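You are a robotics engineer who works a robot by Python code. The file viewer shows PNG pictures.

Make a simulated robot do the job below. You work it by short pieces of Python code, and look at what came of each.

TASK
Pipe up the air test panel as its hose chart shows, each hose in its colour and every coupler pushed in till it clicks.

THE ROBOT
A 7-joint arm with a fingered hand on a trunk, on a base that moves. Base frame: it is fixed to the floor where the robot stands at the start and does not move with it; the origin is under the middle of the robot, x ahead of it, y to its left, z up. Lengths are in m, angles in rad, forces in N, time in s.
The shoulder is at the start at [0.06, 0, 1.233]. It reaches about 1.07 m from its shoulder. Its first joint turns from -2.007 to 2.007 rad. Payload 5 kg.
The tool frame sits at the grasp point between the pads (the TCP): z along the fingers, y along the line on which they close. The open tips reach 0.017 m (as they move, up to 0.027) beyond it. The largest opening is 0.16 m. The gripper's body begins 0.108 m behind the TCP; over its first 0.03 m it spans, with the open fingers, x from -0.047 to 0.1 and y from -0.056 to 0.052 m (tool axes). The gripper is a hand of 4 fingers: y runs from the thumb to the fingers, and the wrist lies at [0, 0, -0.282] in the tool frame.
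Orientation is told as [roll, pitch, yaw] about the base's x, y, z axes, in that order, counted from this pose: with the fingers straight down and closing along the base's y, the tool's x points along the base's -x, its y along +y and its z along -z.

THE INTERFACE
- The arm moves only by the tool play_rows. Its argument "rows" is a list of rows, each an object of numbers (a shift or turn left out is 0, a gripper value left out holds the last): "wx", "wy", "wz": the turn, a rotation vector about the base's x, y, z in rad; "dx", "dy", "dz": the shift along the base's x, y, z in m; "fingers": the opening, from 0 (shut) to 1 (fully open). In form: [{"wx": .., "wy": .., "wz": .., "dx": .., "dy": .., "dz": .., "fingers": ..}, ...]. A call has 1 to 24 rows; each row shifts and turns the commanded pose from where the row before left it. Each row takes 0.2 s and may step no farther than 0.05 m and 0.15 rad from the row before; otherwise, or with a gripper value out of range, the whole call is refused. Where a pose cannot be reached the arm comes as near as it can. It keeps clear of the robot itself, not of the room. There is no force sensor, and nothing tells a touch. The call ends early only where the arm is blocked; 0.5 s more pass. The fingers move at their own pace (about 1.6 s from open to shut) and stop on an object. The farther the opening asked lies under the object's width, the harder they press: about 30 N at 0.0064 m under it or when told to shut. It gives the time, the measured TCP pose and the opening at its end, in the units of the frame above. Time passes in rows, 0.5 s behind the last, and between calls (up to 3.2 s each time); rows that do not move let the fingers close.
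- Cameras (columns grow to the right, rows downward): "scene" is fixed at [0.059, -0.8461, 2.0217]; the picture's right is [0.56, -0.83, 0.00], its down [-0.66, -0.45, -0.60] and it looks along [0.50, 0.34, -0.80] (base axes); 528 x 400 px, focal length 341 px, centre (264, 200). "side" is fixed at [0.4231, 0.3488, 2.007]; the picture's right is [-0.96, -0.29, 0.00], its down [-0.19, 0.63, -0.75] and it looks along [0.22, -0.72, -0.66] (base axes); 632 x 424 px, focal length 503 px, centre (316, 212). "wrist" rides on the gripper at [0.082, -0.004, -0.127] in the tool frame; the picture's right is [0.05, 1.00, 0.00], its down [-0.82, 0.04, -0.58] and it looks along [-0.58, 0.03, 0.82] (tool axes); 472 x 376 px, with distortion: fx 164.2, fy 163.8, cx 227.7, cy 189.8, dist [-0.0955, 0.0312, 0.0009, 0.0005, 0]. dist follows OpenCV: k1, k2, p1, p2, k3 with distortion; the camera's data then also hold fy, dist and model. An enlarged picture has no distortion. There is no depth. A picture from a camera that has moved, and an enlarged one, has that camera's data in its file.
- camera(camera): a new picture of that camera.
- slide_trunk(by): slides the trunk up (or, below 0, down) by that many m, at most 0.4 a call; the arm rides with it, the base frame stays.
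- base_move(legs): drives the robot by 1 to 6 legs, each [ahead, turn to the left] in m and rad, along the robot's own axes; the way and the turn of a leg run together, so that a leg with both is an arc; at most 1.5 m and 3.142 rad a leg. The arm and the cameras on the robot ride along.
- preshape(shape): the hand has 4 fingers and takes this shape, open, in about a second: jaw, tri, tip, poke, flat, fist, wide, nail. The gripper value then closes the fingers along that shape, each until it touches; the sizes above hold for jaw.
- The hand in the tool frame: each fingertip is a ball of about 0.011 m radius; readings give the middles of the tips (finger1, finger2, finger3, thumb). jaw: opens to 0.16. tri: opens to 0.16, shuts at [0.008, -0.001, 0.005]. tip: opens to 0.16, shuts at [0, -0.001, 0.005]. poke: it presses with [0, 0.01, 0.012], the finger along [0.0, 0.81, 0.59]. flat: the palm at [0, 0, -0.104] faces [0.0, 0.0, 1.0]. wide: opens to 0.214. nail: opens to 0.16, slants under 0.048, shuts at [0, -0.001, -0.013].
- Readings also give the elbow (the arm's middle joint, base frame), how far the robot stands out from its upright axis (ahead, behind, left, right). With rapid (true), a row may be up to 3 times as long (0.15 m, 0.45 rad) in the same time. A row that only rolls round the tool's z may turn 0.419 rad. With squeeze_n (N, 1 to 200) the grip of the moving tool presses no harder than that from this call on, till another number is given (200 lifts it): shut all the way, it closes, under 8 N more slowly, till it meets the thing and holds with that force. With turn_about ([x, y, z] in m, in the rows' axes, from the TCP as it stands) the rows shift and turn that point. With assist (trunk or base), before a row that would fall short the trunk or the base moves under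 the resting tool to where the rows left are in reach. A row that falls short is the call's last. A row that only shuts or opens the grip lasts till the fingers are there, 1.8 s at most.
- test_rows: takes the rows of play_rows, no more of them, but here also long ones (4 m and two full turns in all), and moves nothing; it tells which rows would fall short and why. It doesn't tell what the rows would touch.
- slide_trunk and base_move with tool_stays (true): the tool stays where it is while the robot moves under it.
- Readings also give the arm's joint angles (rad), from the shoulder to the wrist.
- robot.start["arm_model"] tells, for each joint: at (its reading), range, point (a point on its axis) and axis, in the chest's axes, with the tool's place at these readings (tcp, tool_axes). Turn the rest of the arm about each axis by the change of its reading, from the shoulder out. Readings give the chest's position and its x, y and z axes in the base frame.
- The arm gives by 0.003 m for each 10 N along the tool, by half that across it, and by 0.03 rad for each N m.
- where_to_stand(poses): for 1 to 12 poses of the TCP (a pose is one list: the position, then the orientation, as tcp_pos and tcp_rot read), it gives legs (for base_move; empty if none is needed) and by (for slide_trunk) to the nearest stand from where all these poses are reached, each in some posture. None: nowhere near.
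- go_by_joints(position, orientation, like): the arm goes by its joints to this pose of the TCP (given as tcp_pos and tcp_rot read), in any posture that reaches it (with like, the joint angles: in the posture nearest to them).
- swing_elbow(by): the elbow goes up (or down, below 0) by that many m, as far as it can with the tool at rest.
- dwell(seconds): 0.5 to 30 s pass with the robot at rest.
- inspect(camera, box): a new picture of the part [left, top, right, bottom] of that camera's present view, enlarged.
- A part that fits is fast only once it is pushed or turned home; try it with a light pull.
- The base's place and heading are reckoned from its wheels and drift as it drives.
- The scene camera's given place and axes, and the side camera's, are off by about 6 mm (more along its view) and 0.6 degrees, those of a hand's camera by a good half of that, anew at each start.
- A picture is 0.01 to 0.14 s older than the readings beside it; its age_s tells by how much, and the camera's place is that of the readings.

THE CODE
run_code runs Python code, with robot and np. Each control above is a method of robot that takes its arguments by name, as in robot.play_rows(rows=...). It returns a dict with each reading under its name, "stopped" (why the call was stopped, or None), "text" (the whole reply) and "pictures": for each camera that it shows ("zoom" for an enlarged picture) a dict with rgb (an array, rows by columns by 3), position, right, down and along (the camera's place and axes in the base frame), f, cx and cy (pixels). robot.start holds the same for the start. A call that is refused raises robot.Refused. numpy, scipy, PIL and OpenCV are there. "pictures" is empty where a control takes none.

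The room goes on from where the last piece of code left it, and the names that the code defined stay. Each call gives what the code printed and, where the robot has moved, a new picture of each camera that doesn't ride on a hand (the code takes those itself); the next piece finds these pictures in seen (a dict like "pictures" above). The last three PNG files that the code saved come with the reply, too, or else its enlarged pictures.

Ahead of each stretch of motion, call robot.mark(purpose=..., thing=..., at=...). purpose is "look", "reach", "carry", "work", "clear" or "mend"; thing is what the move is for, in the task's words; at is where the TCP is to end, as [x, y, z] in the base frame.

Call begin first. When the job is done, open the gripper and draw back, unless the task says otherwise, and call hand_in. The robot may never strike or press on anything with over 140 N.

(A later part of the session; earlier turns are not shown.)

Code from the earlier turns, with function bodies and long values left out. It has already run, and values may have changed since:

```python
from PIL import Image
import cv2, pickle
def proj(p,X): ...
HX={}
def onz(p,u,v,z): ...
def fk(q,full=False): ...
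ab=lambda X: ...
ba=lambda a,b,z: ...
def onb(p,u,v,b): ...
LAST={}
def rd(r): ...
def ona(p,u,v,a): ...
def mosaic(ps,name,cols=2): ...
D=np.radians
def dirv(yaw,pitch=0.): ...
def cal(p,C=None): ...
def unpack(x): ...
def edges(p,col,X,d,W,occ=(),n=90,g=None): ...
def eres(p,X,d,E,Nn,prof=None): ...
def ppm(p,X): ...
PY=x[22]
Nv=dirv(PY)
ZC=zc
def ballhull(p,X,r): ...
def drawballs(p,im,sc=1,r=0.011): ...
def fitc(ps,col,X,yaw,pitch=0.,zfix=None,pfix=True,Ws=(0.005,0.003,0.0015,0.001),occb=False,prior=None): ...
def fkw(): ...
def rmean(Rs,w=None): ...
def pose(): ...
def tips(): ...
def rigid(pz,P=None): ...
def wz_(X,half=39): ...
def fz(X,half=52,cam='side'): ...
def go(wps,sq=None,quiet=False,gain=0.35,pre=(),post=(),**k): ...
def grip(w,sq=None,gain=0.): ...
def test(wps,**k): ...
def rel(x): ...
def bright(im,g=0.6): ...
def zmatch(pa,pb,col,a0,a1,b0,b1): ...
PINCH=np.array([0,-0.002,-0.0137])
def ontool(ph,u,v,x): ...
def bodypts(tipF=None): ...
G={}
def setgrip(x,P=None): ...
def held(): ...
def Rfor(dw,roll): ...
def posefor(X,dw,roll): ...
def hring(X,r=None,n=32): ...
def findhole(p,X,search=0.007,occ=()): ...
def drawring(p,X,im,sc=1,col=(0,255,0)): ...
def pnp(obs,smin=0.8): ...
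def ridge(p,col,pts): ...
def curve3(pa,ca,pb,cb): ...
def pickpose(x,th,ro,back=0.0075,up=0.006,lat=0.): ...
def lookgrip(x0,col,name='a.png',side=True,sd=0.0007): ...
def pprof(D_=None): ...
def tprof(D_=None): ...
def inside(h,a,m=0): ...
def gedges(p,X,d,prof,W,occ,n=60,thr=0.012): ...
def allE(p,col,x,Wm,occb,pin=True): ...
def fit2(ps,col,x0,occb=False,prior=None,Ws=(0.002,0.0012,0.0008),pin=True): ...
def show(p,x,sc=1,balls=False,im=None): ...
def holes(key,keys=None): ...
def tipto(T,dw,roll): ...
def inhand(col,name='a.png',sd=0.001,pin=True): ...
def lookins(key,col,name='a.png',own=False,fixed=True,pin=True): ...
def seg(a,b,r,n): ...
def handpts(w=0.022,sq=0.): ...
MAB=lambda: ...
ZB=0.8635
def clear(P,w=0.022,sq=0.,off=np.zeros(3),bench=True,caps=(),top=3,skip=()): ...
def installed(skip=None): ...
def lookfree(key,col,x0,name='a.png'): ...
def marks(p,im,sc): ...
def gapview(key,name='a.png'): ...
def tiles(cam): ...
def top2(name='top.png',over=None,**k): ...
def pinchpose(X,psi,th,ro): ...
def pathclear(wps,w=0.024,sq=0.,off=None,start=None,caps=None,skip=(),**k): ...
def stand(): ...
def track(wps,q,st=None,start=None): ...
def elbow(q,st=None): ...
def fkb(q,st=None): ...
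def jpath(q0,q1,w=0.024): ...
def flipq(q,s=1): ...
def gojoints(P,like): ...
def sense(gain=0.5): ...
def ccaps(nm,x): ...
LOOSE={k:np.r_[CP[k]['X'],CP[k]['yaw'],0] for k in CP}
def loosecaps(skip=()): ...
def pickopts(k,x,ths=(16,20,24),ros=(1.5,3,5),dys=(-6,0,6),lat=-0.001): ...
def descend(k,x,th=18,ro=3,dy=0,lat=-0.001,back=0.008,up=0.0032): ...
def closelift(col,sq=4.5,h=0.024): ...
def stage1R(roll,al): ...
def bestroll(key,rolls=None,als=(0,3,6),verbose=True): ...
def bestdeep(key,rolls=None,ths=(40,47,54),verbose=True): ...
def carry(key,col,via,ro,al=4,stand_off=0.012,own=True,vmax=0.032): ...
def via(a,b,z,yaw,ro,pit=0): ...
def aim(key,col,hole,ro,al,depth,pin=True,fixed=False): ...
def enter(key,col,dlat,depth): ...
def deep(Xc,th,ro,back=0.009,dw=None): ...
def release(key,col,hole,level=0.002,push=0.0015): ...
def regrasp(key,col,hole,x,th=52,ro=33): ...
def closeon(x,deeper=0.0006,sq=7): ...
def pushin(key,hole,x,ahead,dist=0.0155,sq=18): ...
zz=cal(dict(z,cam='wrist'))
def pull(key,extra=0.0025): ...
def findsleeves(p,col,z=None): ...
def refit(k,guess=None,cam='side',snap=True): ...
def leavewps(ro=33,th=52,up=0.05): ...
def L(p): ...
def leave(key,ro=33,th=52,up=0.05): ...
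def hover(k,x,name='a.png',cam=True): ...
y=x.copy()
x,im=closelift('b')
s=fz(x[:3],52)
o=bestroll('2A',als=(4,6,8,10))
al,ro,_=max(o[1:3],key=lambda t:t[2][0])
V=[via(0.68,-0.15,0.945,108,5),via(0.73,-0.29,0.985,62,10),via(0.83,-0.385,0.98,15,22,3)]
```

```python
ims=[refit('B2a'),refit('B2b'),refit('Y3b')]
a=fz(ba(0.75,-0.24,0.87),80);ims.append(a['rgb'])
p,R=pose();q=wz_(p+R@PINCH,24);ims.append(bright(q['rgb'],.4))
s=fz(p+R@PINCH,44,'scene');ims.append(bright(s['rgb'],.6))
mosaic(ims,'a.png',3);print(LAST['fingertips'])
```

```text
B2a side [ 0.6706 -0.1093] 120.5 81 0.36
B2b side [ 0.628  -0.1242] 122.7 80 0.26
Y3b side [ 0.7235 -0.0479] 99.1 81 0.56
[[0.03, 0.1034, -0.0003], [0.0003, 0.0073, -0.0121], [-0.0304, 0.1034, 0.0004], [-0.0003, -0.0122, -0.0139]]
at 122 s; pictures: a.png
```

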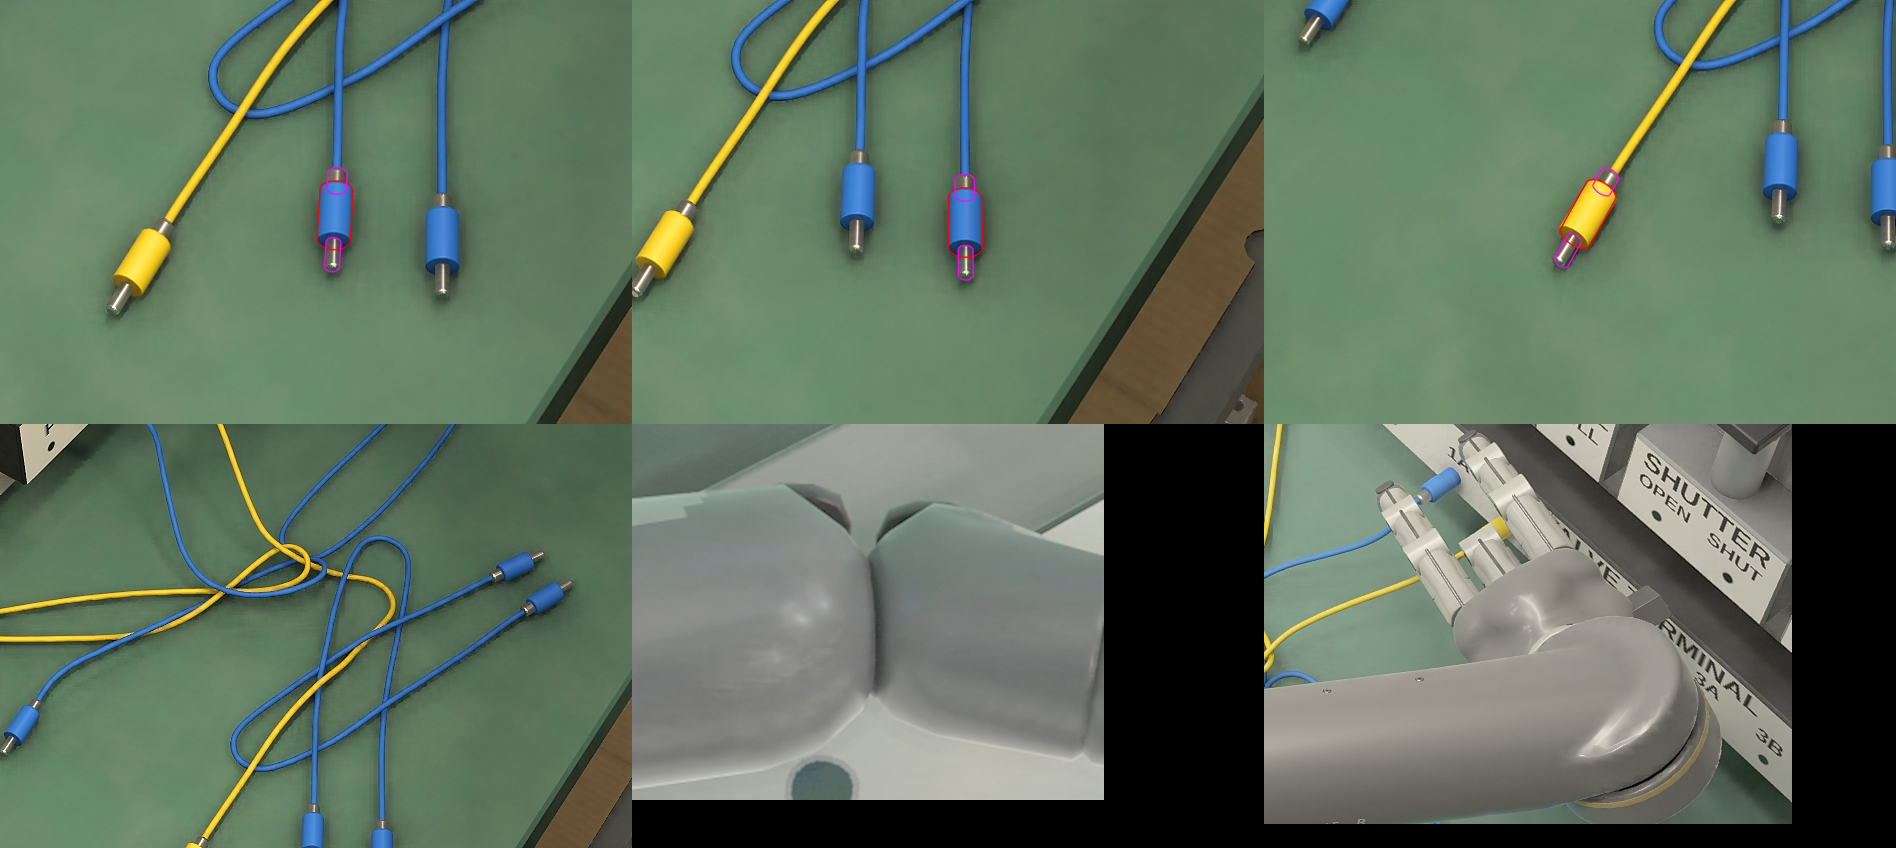

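```python
Gs=dict(G)
def fakegrip(beta,ahead=0.0075,off=0.006):
    d=np.array([-np.cos(D(beta)),0,np.sin(D(beta))]);n=np.array([np.sin(D(beta)),0,np.cos(D(beta))]);G['d']=d;G['c']=PINCH+ahead*d+off*n+[0,-0.0005,0]
def bestroll(key,rolls=None,als=(0,3,6),verbose=True,depth=0.003):
    upper=HX[key][2]>1.0;rolls=rolls if rolls is not None else (range(-56,-17,2) if upper else range(18,46,2));out=[]
    for al in als:
        best=None
        for ro in rolls:
            P=tipto(HX[key]+depth*Nv,stage1R(D(ro),D(al)),D(ro));c=min(clear(P,w,s,caps=installed(key),top=1)[0] for w,s in((0.006,0.6),(0.019,0)))
            if best is None or c[0]>best[1][0]: best=(ro,c)
        out.append((al,)+best)
    if verbose: print(key,[(a,r,float(c[0]),c[1],c[2]) for a,r,c in out])
    return out
for beta in(3,8):
    fakegrip(beta);print('beta',beta)
    for k in('2A','2B','3B','5A','GRIP','SHUT','PULL','DOWN'): bestroll(k,als=(6,10,14,18))
    bestroll('P',rolls=range(-10,60,3),als=(6,10,14,18))
p,R=pose();q=wz_(p+R@PINCH,24)
for u,v in((218,101),(210,74),(247,105),(255,85),(242,205)):
    print((u,v),[np.round(1000*ontool(q,u,v,xx),1) for xx in(-0.002,0,0.002)])
```

```text
beta 3
2A [(6, 32, -1.8, 'palm', 'shutter'), (10, 36, 4.0, 'front', 'pawl'), (14, 38, 5.5, 'front', 'lift'), (18, 38, 6.8, 'front', 'lift')]
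2B [(6, 32, -1.8, 'palm', 'shutter'), (10, 36, 4.0, 'front', 'shutter'), (14, 38, 5.4, 'front', 'pawl'), (18, 38, 6.7, 'front', 'pawl')]
3B [(6, 38, -0.7, 'palm', 'seal'), (10, 36, 5.0, 'front', 'shutter'), (14, 38, 5.4, 'front', 'shutter'), (18, 38, 6.7, 'front', 'shutter')]
5A [(6, 42, -1.5, 'palm', 'gripper'), (10, 36, 4.0, 'front', 'gripper'), (14, 38, 5.4, 'front', 'gripper'), (18, 38, 6.7, 'front', 'gripper')]
GRIP [(6, -36, -6.1, 'front', 'gripper'), (10, -34, -2.9, 'front', 'gripper'), (14, -32, -0.9, 'front', 'gripper'), (18, -32, 1.1, 'front', 'gripper')]
SHUT [(6, -30, -6.4, 'front', 'pawl'), (10, -34, -2.6, 'front', 'pawl'), (14, -34, -1.0, 'front', 'terminal'), (18, -32, 1.1, 'front', 'pawl')]
PULL [(6, -36, -7.3, 'front', 'lift'), (10, -34, -3.4, 'front', 'lift'), (14, -34, -1.0, 'front', 'terminal'), (18, -32, 0.4, 'front', 'lift')]
DOWN [(6, -56, -4.2, 'palm', 'knob'), (10, -56, 1.5, 'front', 'supply'), (14, -54, 4.6, 'front', 'supply'), (18, -54, 7.3, 'front', 'terminal')]
P [(6, 44, -2.7, 'front', 'supply'), (10, -10, -0.0, 'thumb', '1A'), (14, 44, -0.9, 'front', 'supply'), (18, 44, 0.5, 'front', 'supply')]
beta 8
2A [(6, 34, 3.5, 'front', 'pawl'), (10, 36, 5.4, 'front', 'lift'), (14, 36, 6.8, 'front', 'lift'), (18, 38, 6.6, 'front', 'lift')]
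2B [(6, 34, 3.5, 'front', 'shutter'), (10, 36, 5.3, 'front', 'pawl'), (14, 36, 6.8, 'front', 'pawl'), (18, 38, 6.4, 'front', 'pawl')]
3B [(6, 34, 4.2, 'front', 'shutter'), (10, 36, 5.3, 'front', 'shutter'), (14, 36, 6.8, 'front', 'shutter'), (18, 38, 6.4, 'front', 'shutter')]
5A [(6, 34, 3.5, 'front', 'gripper'), (10, 36, 5.3, 'front', 'gripper'), (14, 36, 6.8, 'front', 'gripper'), (18, 38, 6.4, 'front', 'gripper')]
GRIP [(6, -34, -2.3, 'front', 'seal'), (10, -34, 0.3, 'front', 'gripper'), (14, -32, 1.7, 'front', 'gripper'), (18, -32, 4.0, 'front', 'gripper')]
SHUT [(6, -34, -2.5, 'front', 'pawl'), (10, -34, -0.3, 'front', 'pawl'), (14, -34, 1.2, 'front', 'terminal'), (18, -32, 3.5, 'front', 'pawl')]
PULL [(6, -34, -3.0, 'front', 'lift'), (10, -34, -0.8, 'front', 'lift'), (14, -34, 1.2, 'front', 'terminal'), (18, -32, 3.2, 'front', 'lift')]
DOWN [(6, -56, 2.4, 'front', 'supply'), (10, -56, 5.0, 'front', 'terminal'), (14, -54, 8.1, 'front', 'supply'), (18, -52, 10.5, 'front', 'supply')]
P [(6, -10, 1.8, 'thumb', '1A'), (10, -10, -0.0, 'thumb', '1A'), (14, 41, 0.6, 'thumb', '1A'), (18, 41, 2.5, 'thumb', '1A')]
(218, 101) [array([-2. , -3.7,  3.3]), array([ 0. , -3.7,  0.2]), array([ 2. , -3.7, -2.9])]
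(210, 74) [array([-2. , -4.7,  8.3]), array([ 0. , -4.6,  5.1]), array([ 2. , -4.6,  1.9])]
(247, 105) [array([-2. , -0.9,  2.8]), array([ 0. , -0.9, -0.3]), array([ 2. , -1. , -3.4])]
(255, 85) [array([-2. , -0.1,  6.6]), array([ 0. , -0.2,  3.4]), array([ 2. , -0.2,  0.2])]
(242, 205) [array([ -2. ,  -1.1, -13.7]), array([  0. ,  -1.2, -16.4]), array([  2. ,  -1.2, -19.1])]
at 122 s; pictures: 723_zoom.png
```

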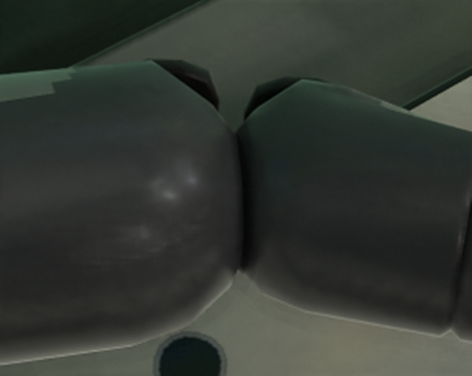

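```python
x=LOOSE['B2a'];pickopts('B2a',x,ths=(7,),ros=(1,2,3))
hv=pickpose(x,9,2,back=0.012,up=0.045)
p,R=pose();wps=[(p-0.03*Nv+[0,0,0.02],R),pinchpose(ba(0.80,-0.35,1.01),25,20,15),pinchpose(ba(0.71,-0.19,0.98),85,12,4),hv]
pathclear(wps,w=0.021);r=test(wps)
if 'every row' in r['text']:
    robot.mark(purpose='mend',thing='blue hose coupler for 2A, which slipped out',at=L(hv[0]))
    go(wps,fing=0.022,sq=30,post=[{}]);x,im=hover('B2a',x);Image.fromarray(im).save('a.png')
```

```text
-6 7 [(-4.0, 'finger', 'B2b'), (-3.4, 'finger', 'B2b'), (-2.8, 'finger', 'B2b')]
0 7 [(-2.0, 'finger', 'B2bt'), (-1.4, 'finger', 'B2bt'), (-0.7, 'finger', 'B2bt')]
6 7 [(-1.3, 'finger', 'B2bt'), (-0.6, 'finger', 'B2bt'), (0.0, 'finger', 'B2bt')]
clear 62 [(22.1, 0, 'front', 'lift'), (27.0, 0, 'front', 'pawl'), (33.0, 0, 'finger', '1B'), (42.5, 61, 'thumb', 'bench')]
19 rows: every row is in reach
rows 20 t 126.2 at [ 0.6733 -0.1189  0.9026] dev mm [-0.5  0.4  1.1] [-0.    -0.004  0.001] w 0.0222 q [1.285, 1.897, 1.632, 2.075, 2.278, -2.25, 0.934]
hover fit [ 0.6687 -0.1084  0.8685] 121.5 77 0.26 shift [-1.9  0.9 -2.2]
at 126 s; pictures: scene, side, a.png
```

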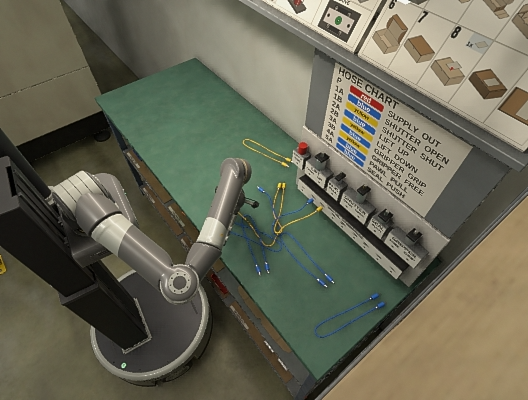

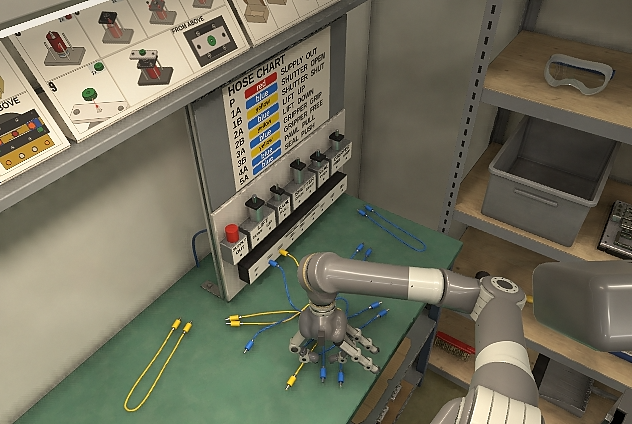

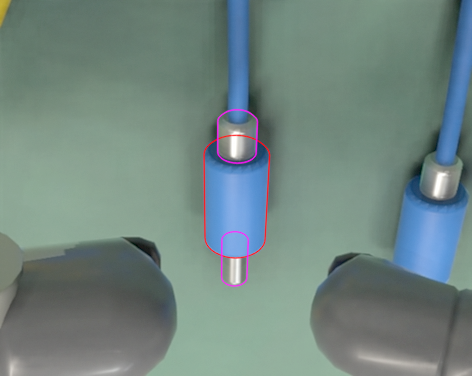

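```python
x2,im=descend('B2a',x,th=7,ro=2,dy=2,back=0.0075,lat=-0.0008,up=0.0032);s=fz(x[:3],52);mosaic([im,bright(s['rgb'],.75)],'a.png',2)
```

```text
rows 6 t 127.9 at [ 0.6705 -0.1142  0.8582] dev mm [ 0.5 -1.5  2.5] [-0.001  0.004 -0.003] w 0.0222 q [1.292, 1.943, 1.548, 2.08, 2.135, -2.196, 0.852]
rel [ 8.6  1.1 -4.9] yaw 121.5 77 0.27 [[0.0301, 0.1249, -0.0144], [-0.0003, 0.0207, -0.0113], [-0.0306, 0.1255, -0.0148], [0.0002, -0.0229, -0.0131]]
at 128 s; pictures: scene, side, a.png
```

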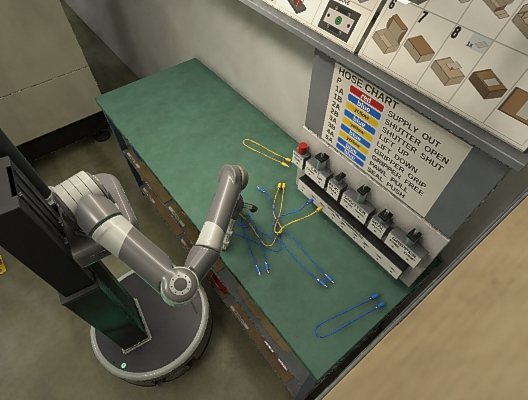

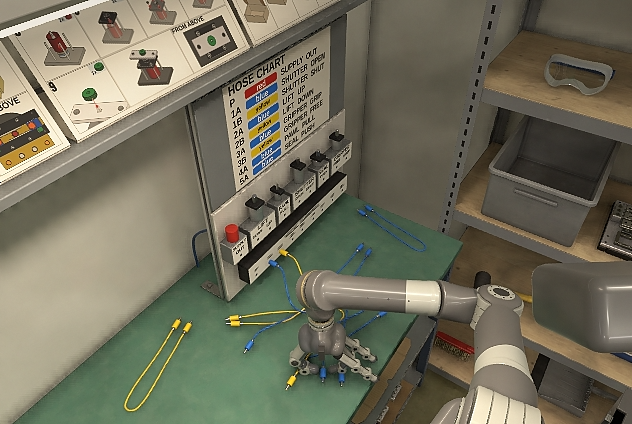

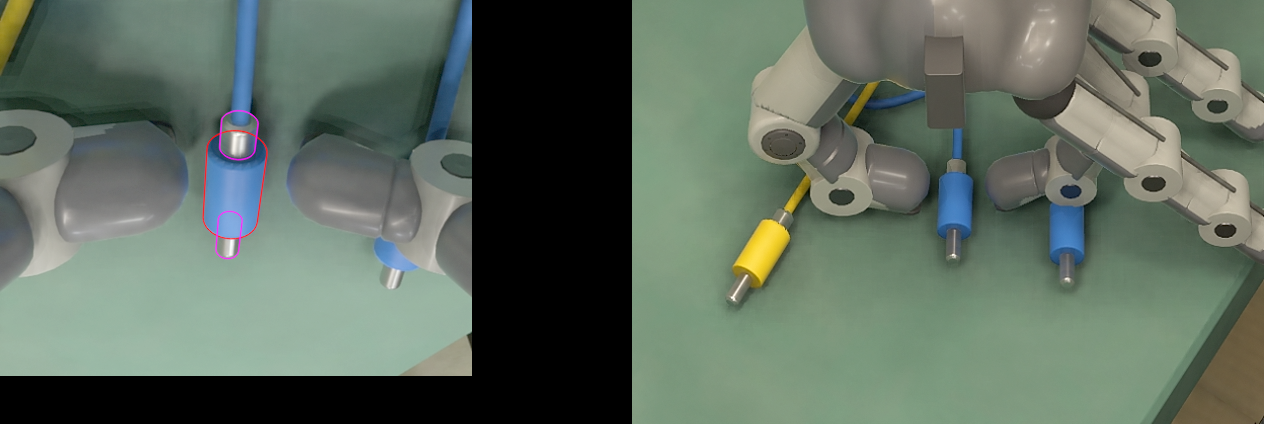

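```python
def closelift(col,sq=3.2,h=0.045):
    p,R=pose();G['c'][1]=-0.0025;G['d'][1]=0;G['d']/=np.linalg.norm(G['d'])
    go([(p+[0,0,0.016],R,0.007),(p+[0,0,h],R,0.011)],pre=[dict(fingers=0.0)],sq=sq,gain=0.2)
    print(LAST['fingertips']);x,q=inhand(col);return x,bright(show(q,x),.55)
robot.mark(purpose='carry',thing='blue hose coupler to socket 2A',at=L(HX['2A']-0.04*Nv))
x,im=closelift('b');s=fz(x[:3],52);mosaic([im,bright(s['rgb'],.75)],'a.png',2)
```

```text
rows 8 t 131.1 at [ 0.6706 -0.1142  0.9032] dev mm [ 0.5 -0.3  0.3] [ 0.001  0.    -0.004] w 0.0069 q [1.276, 1.854, 1.6, 2.103, 2.241, -2.194, 0.89]
[[0.03, 0.1095, -0.0046], [-0.0001, 0.0131, -0.0129], [-0.0298, 0.1106, -0.0039], [0.0001, -0.0154, -0.0143]]
in hand [-7.4 -1.3 -4.1] ahead 8.5 offset 8.6 beta 6.8 yaw 123.1 pitch 0.2 {'s': (29, 0.4), 'p': (36, 0.5), 't': (16, 0.6)} w 0.0069
at 131 s; pictures: scene, side, a.png
```

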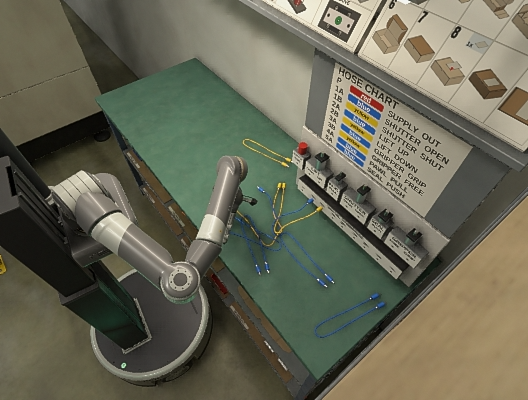

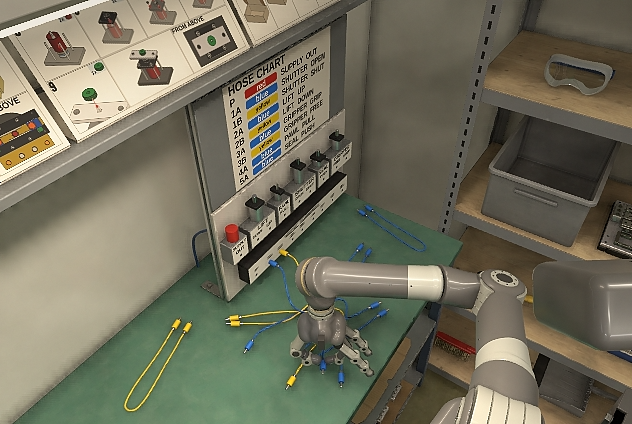

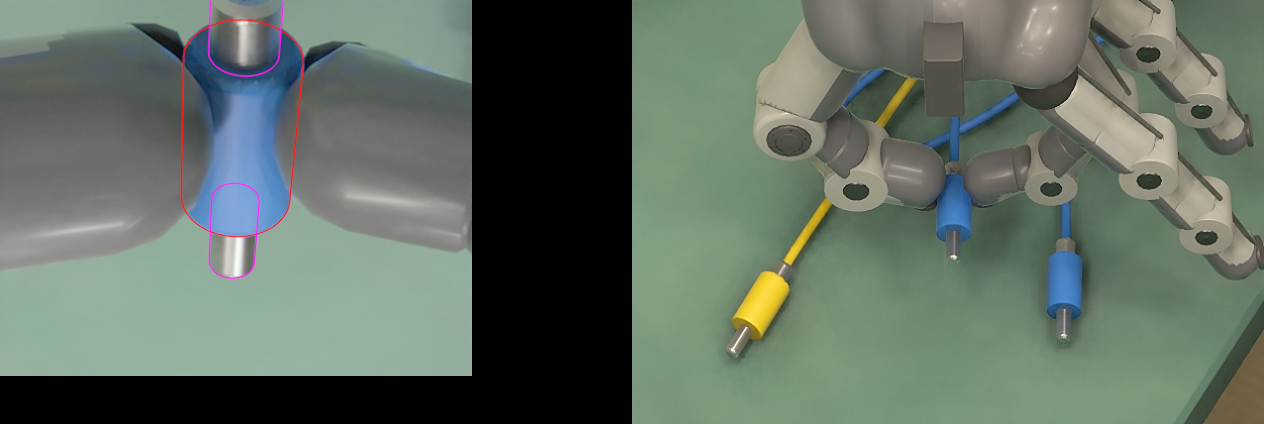

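```python
q0=wz_(held()[:3]+0.005*dirv(held()[3]),30)
rd(robot.dwell(seconds=1.0));print(LAST['time'],LAST['width'],LAST['fingertips'])
q1=wz_(held()[:3]+0.005*dirv(held()[3]),30)
x,q=inhand('b');mosaic([bright(q0['rgb'],.55),bright(q1['rgb'],.55),bright(show(q,x),.55)],'a.png',3)
```

```text
132.1 0.0069 [[0.03, 0.1095, -0.0046], [-0.0001, 0.0131, -0.0129], [-0.0298, 0.1106, -0.0039], [0.0001, -0.0154, -0.0143]]
in hand [-7.4 -1.2 -4.2] ahead 8.4 offset 8.6 beta 6.7 yaw 123.1 pitch 0.3 {'s': (29, 0.4), 'p': (36, 0.7), 't': (21, 0.5)} w 0.0069
at 132 s; pictures: scene, side, a.png
```

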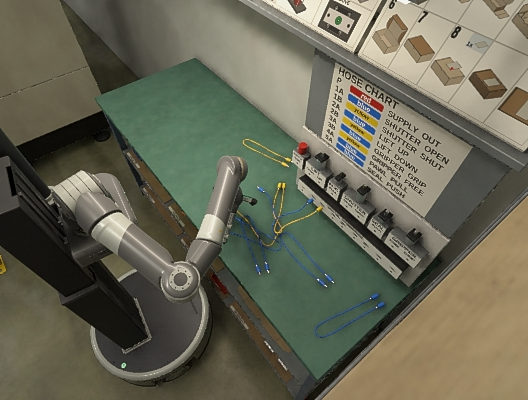

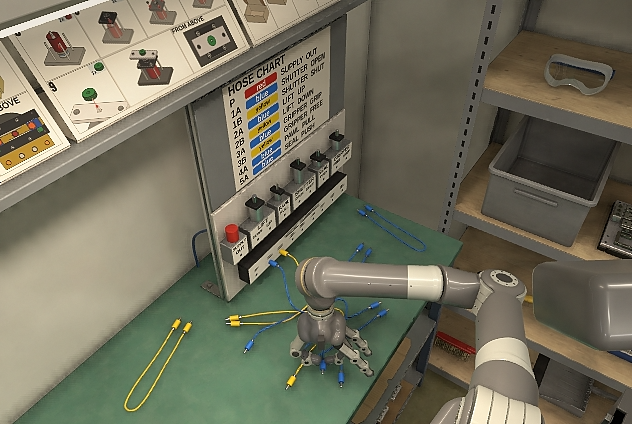

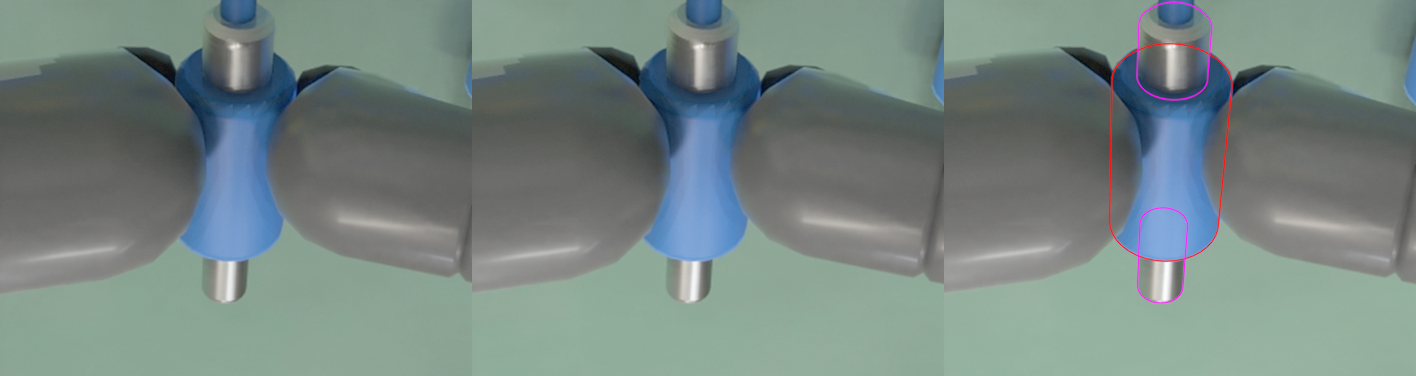

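```python
o=bestroll('2A',als=(6,8,10,12));al,ro,_=o[2]
V=[via(0.675,-0.14,0.955,110,3),via(0.73,-0.28,0.99,62,10),via(0.83,-0.385,0.98,15,24,5)]
res_=carry('2A','b',V,ro,al,vmax=0.03)
```

```text
2A [(6, 34, 3.0, 'front', 'pawl'), (8, 34, 4.7, 'front', 'pawl'), (10, 36, 5.4, 'front', 'lift'), (12, 36, 6.1, 'front', 'lift')]
clear 64 [(13.3, 63, 'front', 'terminal'), (19.9, 63, 'front', 'pawl'), (21.1, 63, 'front', 'lift'), (50.4, 0, 'front', 'bench')]
21 rows: would fall short: row 19, 20, 21 (row 19: the arm is stretched; short by 0.01 m and 0.017 rad; no clear posture reaches the last pose from here; it does with the base 0.1 m ahead and 0.0 to the left; it does with the tool turned by [-0.209, -0.07, -0.157] rad about the base axes; with assist the robot looks for a place from which the rows are in reach)
at 132 s; pictures: scene, side
```

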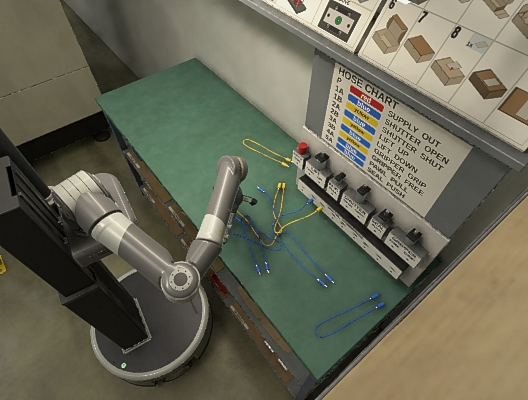

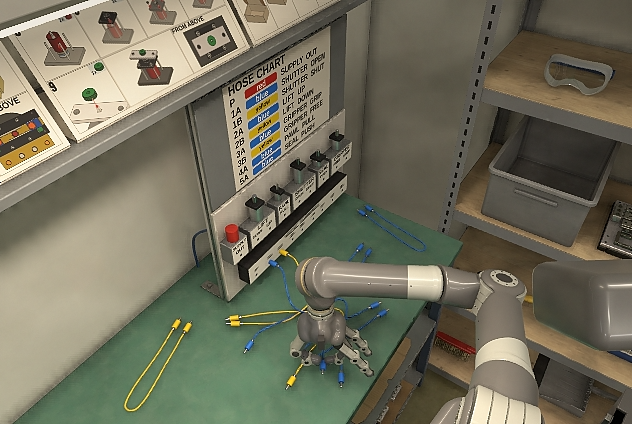

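```python
ims=[]
for cam,box in(('scene',[90,90,270,226]),('scene',[170,220,350,356]),('scene',[220,290,365,400]),('side',[330,290,530,424])):
    z=robot.inspect(camera=cam,box=box)['pictures']['zoom'];ims.append(bright(z['rgb'],.5))
mosaic(ims,'a.png',2);print({k:v for k,v in LAST.items()})
```

```text
{'stopped': None, 'time': 132.1, 'tcp_pos': [0.6074, -0.3079, 0.9031], 'tcp_rot': [0.035, -0.123, 1.846], 'width': 0.0069, 'shape': 'nail', 'fingertips': [[0.03, 0.1095, -0.0046], [-0.0001, 0.0131, -0.0129], [-0.0298, 0.1106, -0.0039], [0.0001, -0.0154, -0.0143]], 'joint angles': [1.276, 1.854, 1.6, 2.103, 2.239, -2.192, 0.89], 'elbow': [0.2488, -0.4427, 1.1285], 'trunk travel left (down, up)': [-0.842, 0.148], 'robot x, y, heading': [0.2079, -0.0451, -0.428], 'stands out': [0.57, 0.302, 0.345, 0.43], 'chest position': [0.2082, -0.0443, 1.2335], 'chest axes': [[0.9084, -0.4182, -0.0001], [0.4182, 0.9084, 0.0001], [0.0, -0.0001, 1.0]], "joints allow a turn about the tool's z of": [3.316, -0.524]}
at 132 s; pictures: a.png
```

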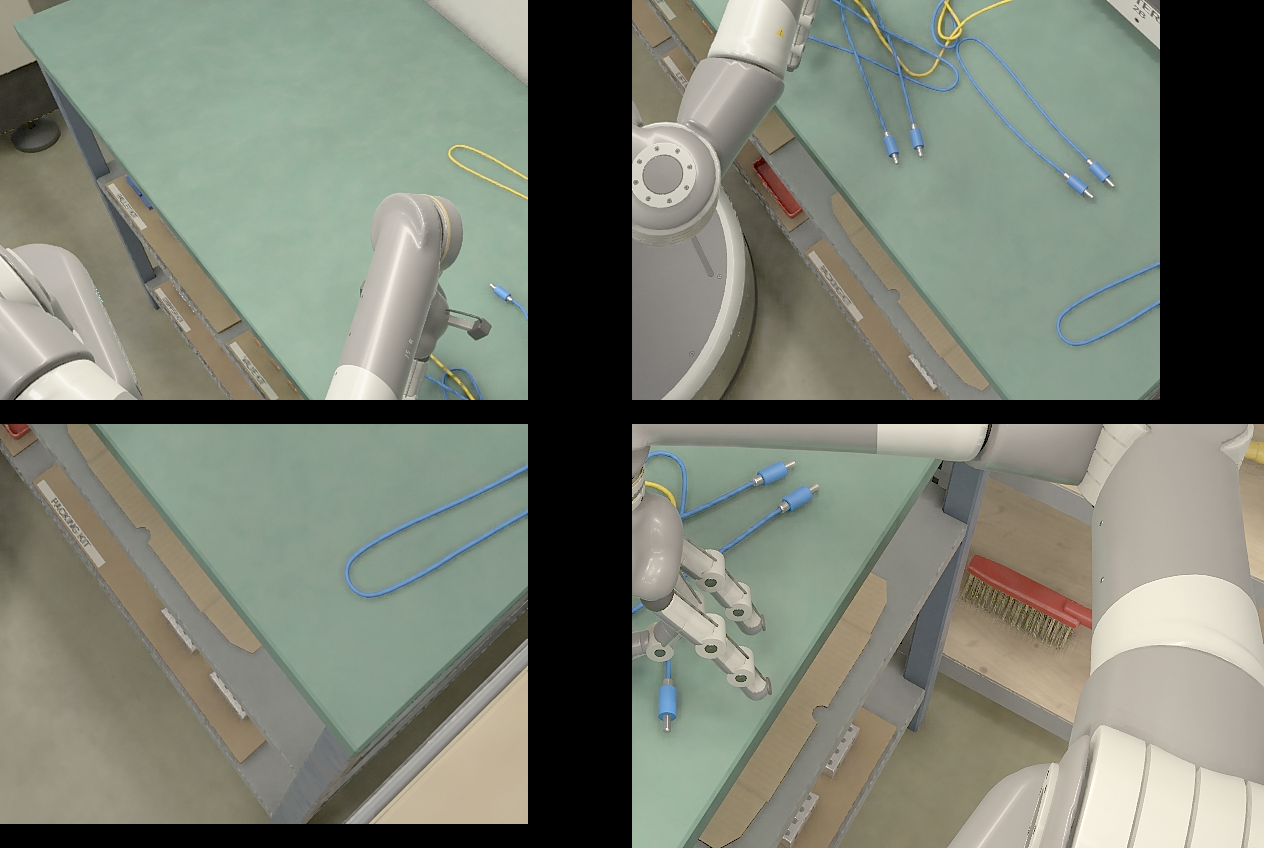

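```python
zs=cal(dict(robot.inspect(camera='scene',box=[30,150,300,400])['pictures']['zoom'],cam='scene'))
za=cal(dict(robot.inspect(camera='scene',box=[270,330,362,400])['pictures']['zoom'],cam='scene'))
zb=cal(dict(robot.inspect(camera='side',box=[380,290,520,400])['pictures']['zoom'],cam='side'))
im=cv2.resize(bright(zs['rgb'],.5),None,fx=2,fy=2,interpolation=cv2.INTER_CUBIC)
x_,y_,h_=LAST['robot x, y, heading'];t=np.linspace(0,2*np.pi,90)
for r_,z_,c in((0.302,0.05,(255,0,0)),(0.302,0.2,(0,255,0))):
    cv2.polylines(im,[(2*proj(zs,np.c_[x_+r_*np.cos(t),y_+r_*np.sin(t),0*t+z_])).astype(np.int32)],True,c,1,cv2.LINE_AA)
Image.fromarray(im).save('a.png')
mosaic([cv2.resize(bright(za['rgb'],.45),None,fx=1.5,fy=1.5),cv2.resize(bright(zb['rgb'],.45),None,fx=1.5,fy=1.5)],'b.png',2)
print(robot.start['stands out'] if 'stands out' in robot.start else robot.start.keys())
```

```text
[0.503, 0.302, 0.372, 0.345]
at 132 s; pictures: a.png, b.png
```

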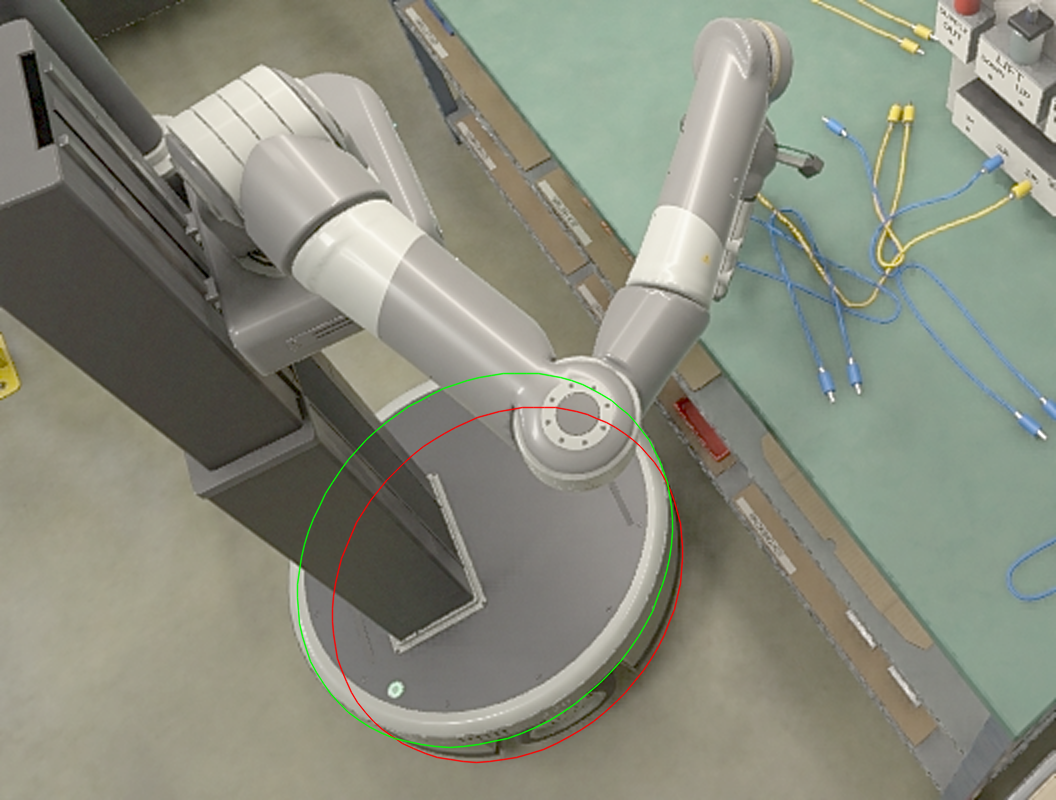

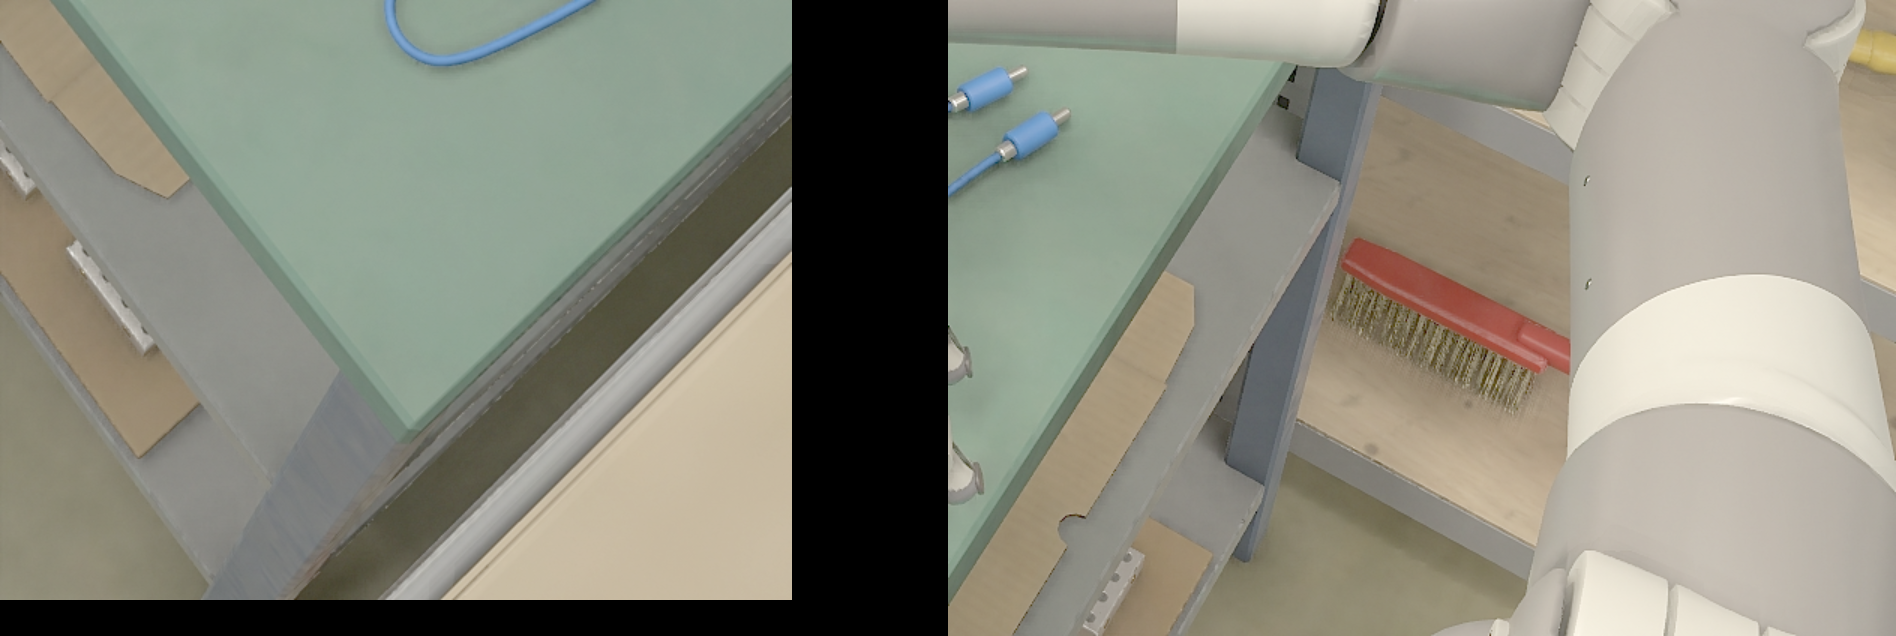

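```python
ft=onz(zb,(1250-948)/1.5,562/1.5,0.);print('foot',ab(ft))
for u,v in((1263,486),(1340,183)): print(ab(onb(zb,(u-948)/1.5,v/1.5,ab(ft)[1]+0.04)))
for z_ in(0.1,0.13,0.16,0.2): print(z_,ab(onz(za,145/1.5,490/1.5,z_)),ab(onz(zb,(1263-948)/1.5,486/1.5,z_)),ab(onz(zb,(1170-948)/1.5,630/1.5,z_)))
print('top corner',ab(onz(za,412/1.5,425/1.5,ZB)))
# plate's lower edge from the wrist picture taken at 1B
for u,v in((0,356),(236,222),(470,88)): print(ab(ona(zz,u,v,1.0112)))
for u,v in((0,362),(236,228),(470,94)): print(ab(ona(zz,u,v,1.0112)))
# red sleeve
for u,v in((197,228),(272,177),(287,188),(200,238),(325,146),(172,235),(0,352),(50,327)): print((u,v),ab(onz(zz,u,v,ZB+0.001)),ab(onz(zz,u,v,ZC)))
```

```text
foot [ 0.5706 -0.7249  0.    ]
[ 0.566  -0.6849  0.1654]
[ 0.5662 -0.6849  0.5142]
0.1 [ 0.5732 -0.656   0.1   ] [ 0.5753 -0.7256  0.1   ] [ 0.5811 -0.5879  0.1   ]
0.13 [ 0.5692 -0.658   0.13  ] [ 0.571  -0.7069  0.13  ] [ 0.5767 -0.5715  0.13  ]
0.16 [ 0.5652 -0.66    0.16  ] [ 0.5667 -0.6883  0.16  ] [ 0.5723 -0.555   0.16  ]
0.2 [ 0.5599 -0.6626  0.2   ] [ 0.561  -0.6634  0.2   ] [ 0.5665 -0.533   0.2   ]
top corner [ 0.5595 -0.7497  0.8635]
[ 1.0112 -0.4383  0.8795]
[ 1.0112 -0.3805  0.8799]
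[ 1.0112 -0.3214  0.8799]
[ 1.0112 -0.439   0.8807]
[ 1.0112 -0.3812  0.881 ]
[ 1.0112 -0.3221  0.8811]
(197, 228) [ 1.0463 -0.3971  0.8645] [ 1.0286 -0.3927  0.8707]
(272, 177) [ 1.0412 -0.3734  0.8645] [ 1.0239 -0.3708  0.8707]
(287, 188) [ 1.054  -0.3734  0.8645] [ 1.0357 -0.3708  0.8707]
(200, 238) [ 1.054  -0.3996  0.8645] [ 1.0357 -0.3951  0.8707]
(325, 146) [ 1.0409 -0.358   0.8645] [ 1.0235 -0.3565  0.8707]
(172, 235) [ 1.0417 -0.4021  0.8645] [ 1.0243 -0.3974  0.8707]
(0, 352) [ 1.0534 -0.4584  0.8645] [ 1.0352 -0.4496  0.8707]
(50, 327) [ 1.0559 -0.4454  0.8645] [ 1.0375 -0.4374  0.8707]
at 132 s; pictures: none, as the robot has not moved
```

```python
def st_(a,b,h,z=1.233):
    X=ba(a,b,0);return (X[0],X[1],PY+D(h),z)
WR=np.array([0,0,-0.282])
def wdist(P,st):
    w=P[0]+P[1]@WR;s=np.array([st[0]+0.06*np.cos(st[2]),st[1]+0.06*np.sin(st[2]),st[3]]);return np.linalg.norm(w-s)
for q4 in(0.035,0.2,0.4,0.6):
    q=np.array([0,1.5,0,q4,0,0.5,0]);p,R=fk(q);print(q4,np.linalg.norm(p+R@WR-[0.06,0,0]))
for b in(-0.04,-0.06,-0.08,-0.10,-0.12):
    st=st_(0.24,b,0,1.18)
    print(b,[ (k,round(wdist(tipto(HX[k]+0.004*Nv,stage1R(D(36),D(10)),D(36)),st),3)) for k in('2A','2B','3A')],'Y1b',round(wdist(pickpose(LOOSE['Y1b'],7,2),st),3))
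```

```text
0.035 0.7809637707275535
0.2 0.7837049987847671
0.4 0.7798818678755576
0.6 0.7682668912350449
-0.04 [('2A', np.float64(0.751)), ('2B', np.float64(0.785)), ('3A', np.float64(0.828))] Y1b 0.733
-0.06 [('2A', np.float64(0.738)), ('2B', np.float64(0.771)), ('3A', np.float64(0.814))] Y1b 0.735
-0.08 [('2A', np.float64(0.725)), ('2B', np.float64(0.758)), ('3A', np.float64(0.799))] Y1b 0.737
-0.1 [('2A', np.float64(0.712)), ('2B', np.float64(0.744)), ('3A', np.float64(0.785))] Y1b 0.74
-0.12 [('2A', np.float64(0.7)), ('2B', np.float64(0.731)), ('3A', np.float64(0.771))] Y1b 0.744
at 132 s; pictures: none, as the robot has not moved
```

```python
def basepos():
    x_,y_,h_=LAST['robot x, y, heading'];return np.r_[ab(np.array([x_,y_,0]))[:2],np.degrees(h_-PY)]
b0=basepos();print(b0)
robot.mark(purpose='carry',thing='blue hose coupler to socket 2A',at=L(HX['2A']-0.04*Nv))
r=rd(robot.base_move(legs=[[0,float(D(-90-b0[2]))],[float(b0[1]+0.08-0.030),0],[float(0.030*np.pi/2),float(np.pi/2)]],tool_stays=True))
print(r['text'][:700]);old=pose();sense(1);print(basepos(),np.round(1000*ab(pose()[0]-old[0]),1),LAST['width'],LAST['joint angles'])
x,q=inhand('b');Image.fromarray(bright(show(q,x),.55)).save('a.png')
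```

```text
[ 0.2119  0.0184 -7.3199]
time: 157.9
tcp_pos: [0.5996, -0.334, 0.9041]
tcp_rot: [0.035, -0.125, 1.783]
width: 0.0054
shape: nail
fingertips: [[0.03, 0.1095, -0.0046], [-0.0001, 0.0131, -0.0129], [-0.0298, 0.1106, -0.0039], [0.0001, -0.015, -0.0128]]
joint angles: [1.309, 1.815, 1.546, 2.26, 2.208, -2.091, 1.094]
elbow: [0.2692, -0.5462, 1.1384]
trunk travel left (down, up): [-0.841, 0.149]
robot x, y, heading: [0.2117, -0.1511, -0.364]
stands out: [0.519, 0.302, 0.345, 0.435]
chest position: [0.2089, -0.1504, 1.2317]
chest axes: [[0.9357, -0.3527, 0.0], [0.3527, 0.9357, 0.0001], [0.0, -0.0001, 1.0]]
[ 0.2469 -0.0817 -3.6529] [  1.  -27.9   0.5] 0.0054 [1.309, 1.815, 1.546, 2.26, 2.208, -2.091, 1.094]
in hand [-7.3 -1.3 -3.7] ahead 8.2 offset 9.3 beta 5.2 yaw 119.5 pitch 1.9 {'s': (28, 0.5), 'p': (38, 0.6), 't': (21, 1.0)} w 0.0054
at 158 s; pictures: scene, side, a.png
```

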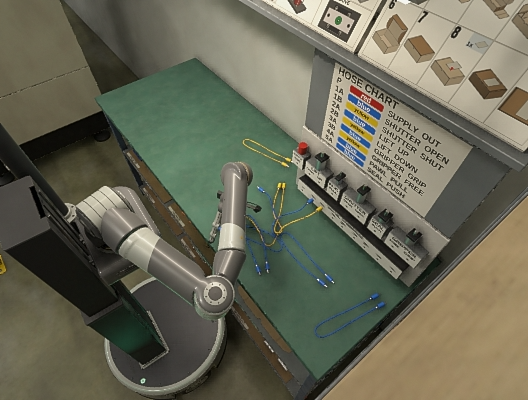

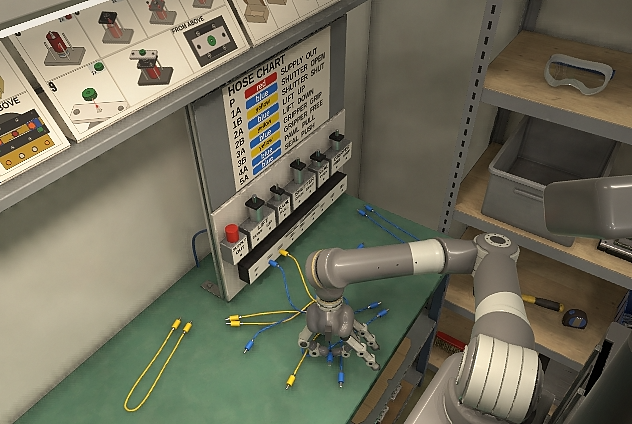

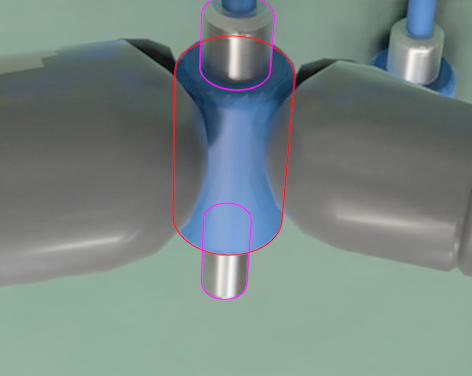

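```python
xh=held();a=fz(xh[:3],52);s=fz(xh[:3],44,'scene')
mosaic([show(a,xh,balls=True),show(s,xh,balls=True)],'a.png',2)
```

```text
at 158 s; pictures: a.png
```

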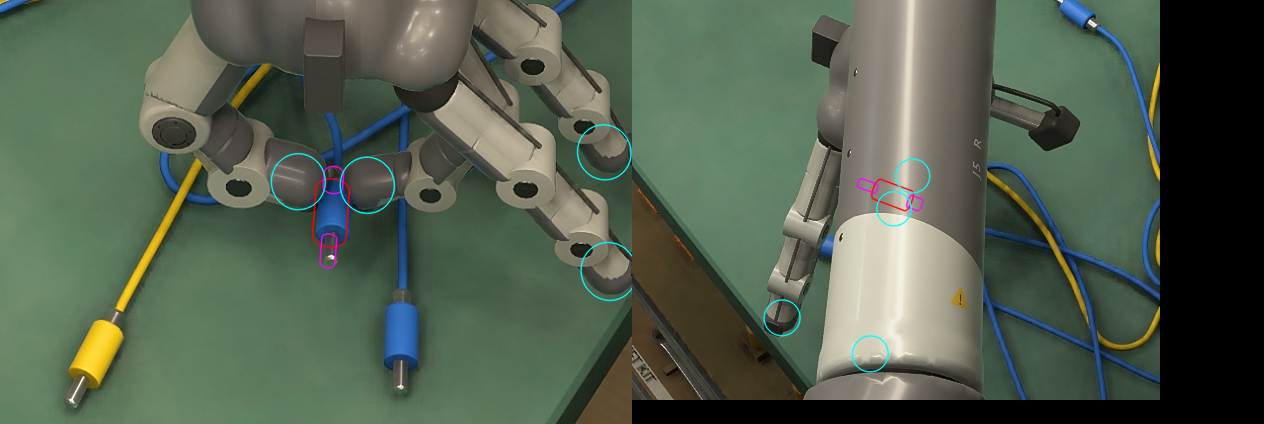

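```python
o=bestroll('2A',als=(6,8,10,12));al,ro,_=o[2]
V=[via(0.68,-0.17,0.96,105,3),via(0.735,-0.29,0.99,60,10),via(0.83,-0.385,0.98,15,24,5)]
res_=carry('2A','b',V,ro,al,vmax=0.03)
```

```text
2A [(6, 32, 2.5, 'front', 'pawl'), (8, 34, 3.3, 'front', 'pawl'), (10, 34, 5.1, 'front', 'pawl'), (12, 36, 5.5, 'front', 'lift')]
clear 62 [(10.7, 61, 'front', 'terminal'), (18.7, 61, 'front', 'pawl'), (21.8, 61, 'front', 'lift'), (51.0, 0, 'front', 'bench')]
20 rows: every row is in reach
rows 21 t 162.4 at [ 0.9247 -0.3872  0.9385] dev mm [-0.8 -1.4  0.2] [-0.     0.001  0.005] w 0.0055 q [1.168, 1.667, 1.55, 1.061, 2.601, -1.609, 1.869]
elbow [ 0.47 -0.44  1.2 ]
holes [('P', 1.0), ('2B', 0.97), ('3A', 0.02), ('3B', 0.95), ('2A', 0.97)] err 0.32 off [ 2.4 -2.  -2.3]
in hand [-7.6 -1.4 -3.1] ahead 8.1 offset 10.2 beta 2.8 yaw -7.1 pitch 10.2 {'s': (28, 0.6), 'p': (30, 0.2), 't': (22, 0.3)} w 0.0055
tip from hole [-13.9  -2.1   0.4] centre [-37.4   0.8  -3.9]
at 162 s; pictures: scene, side, a.png
```

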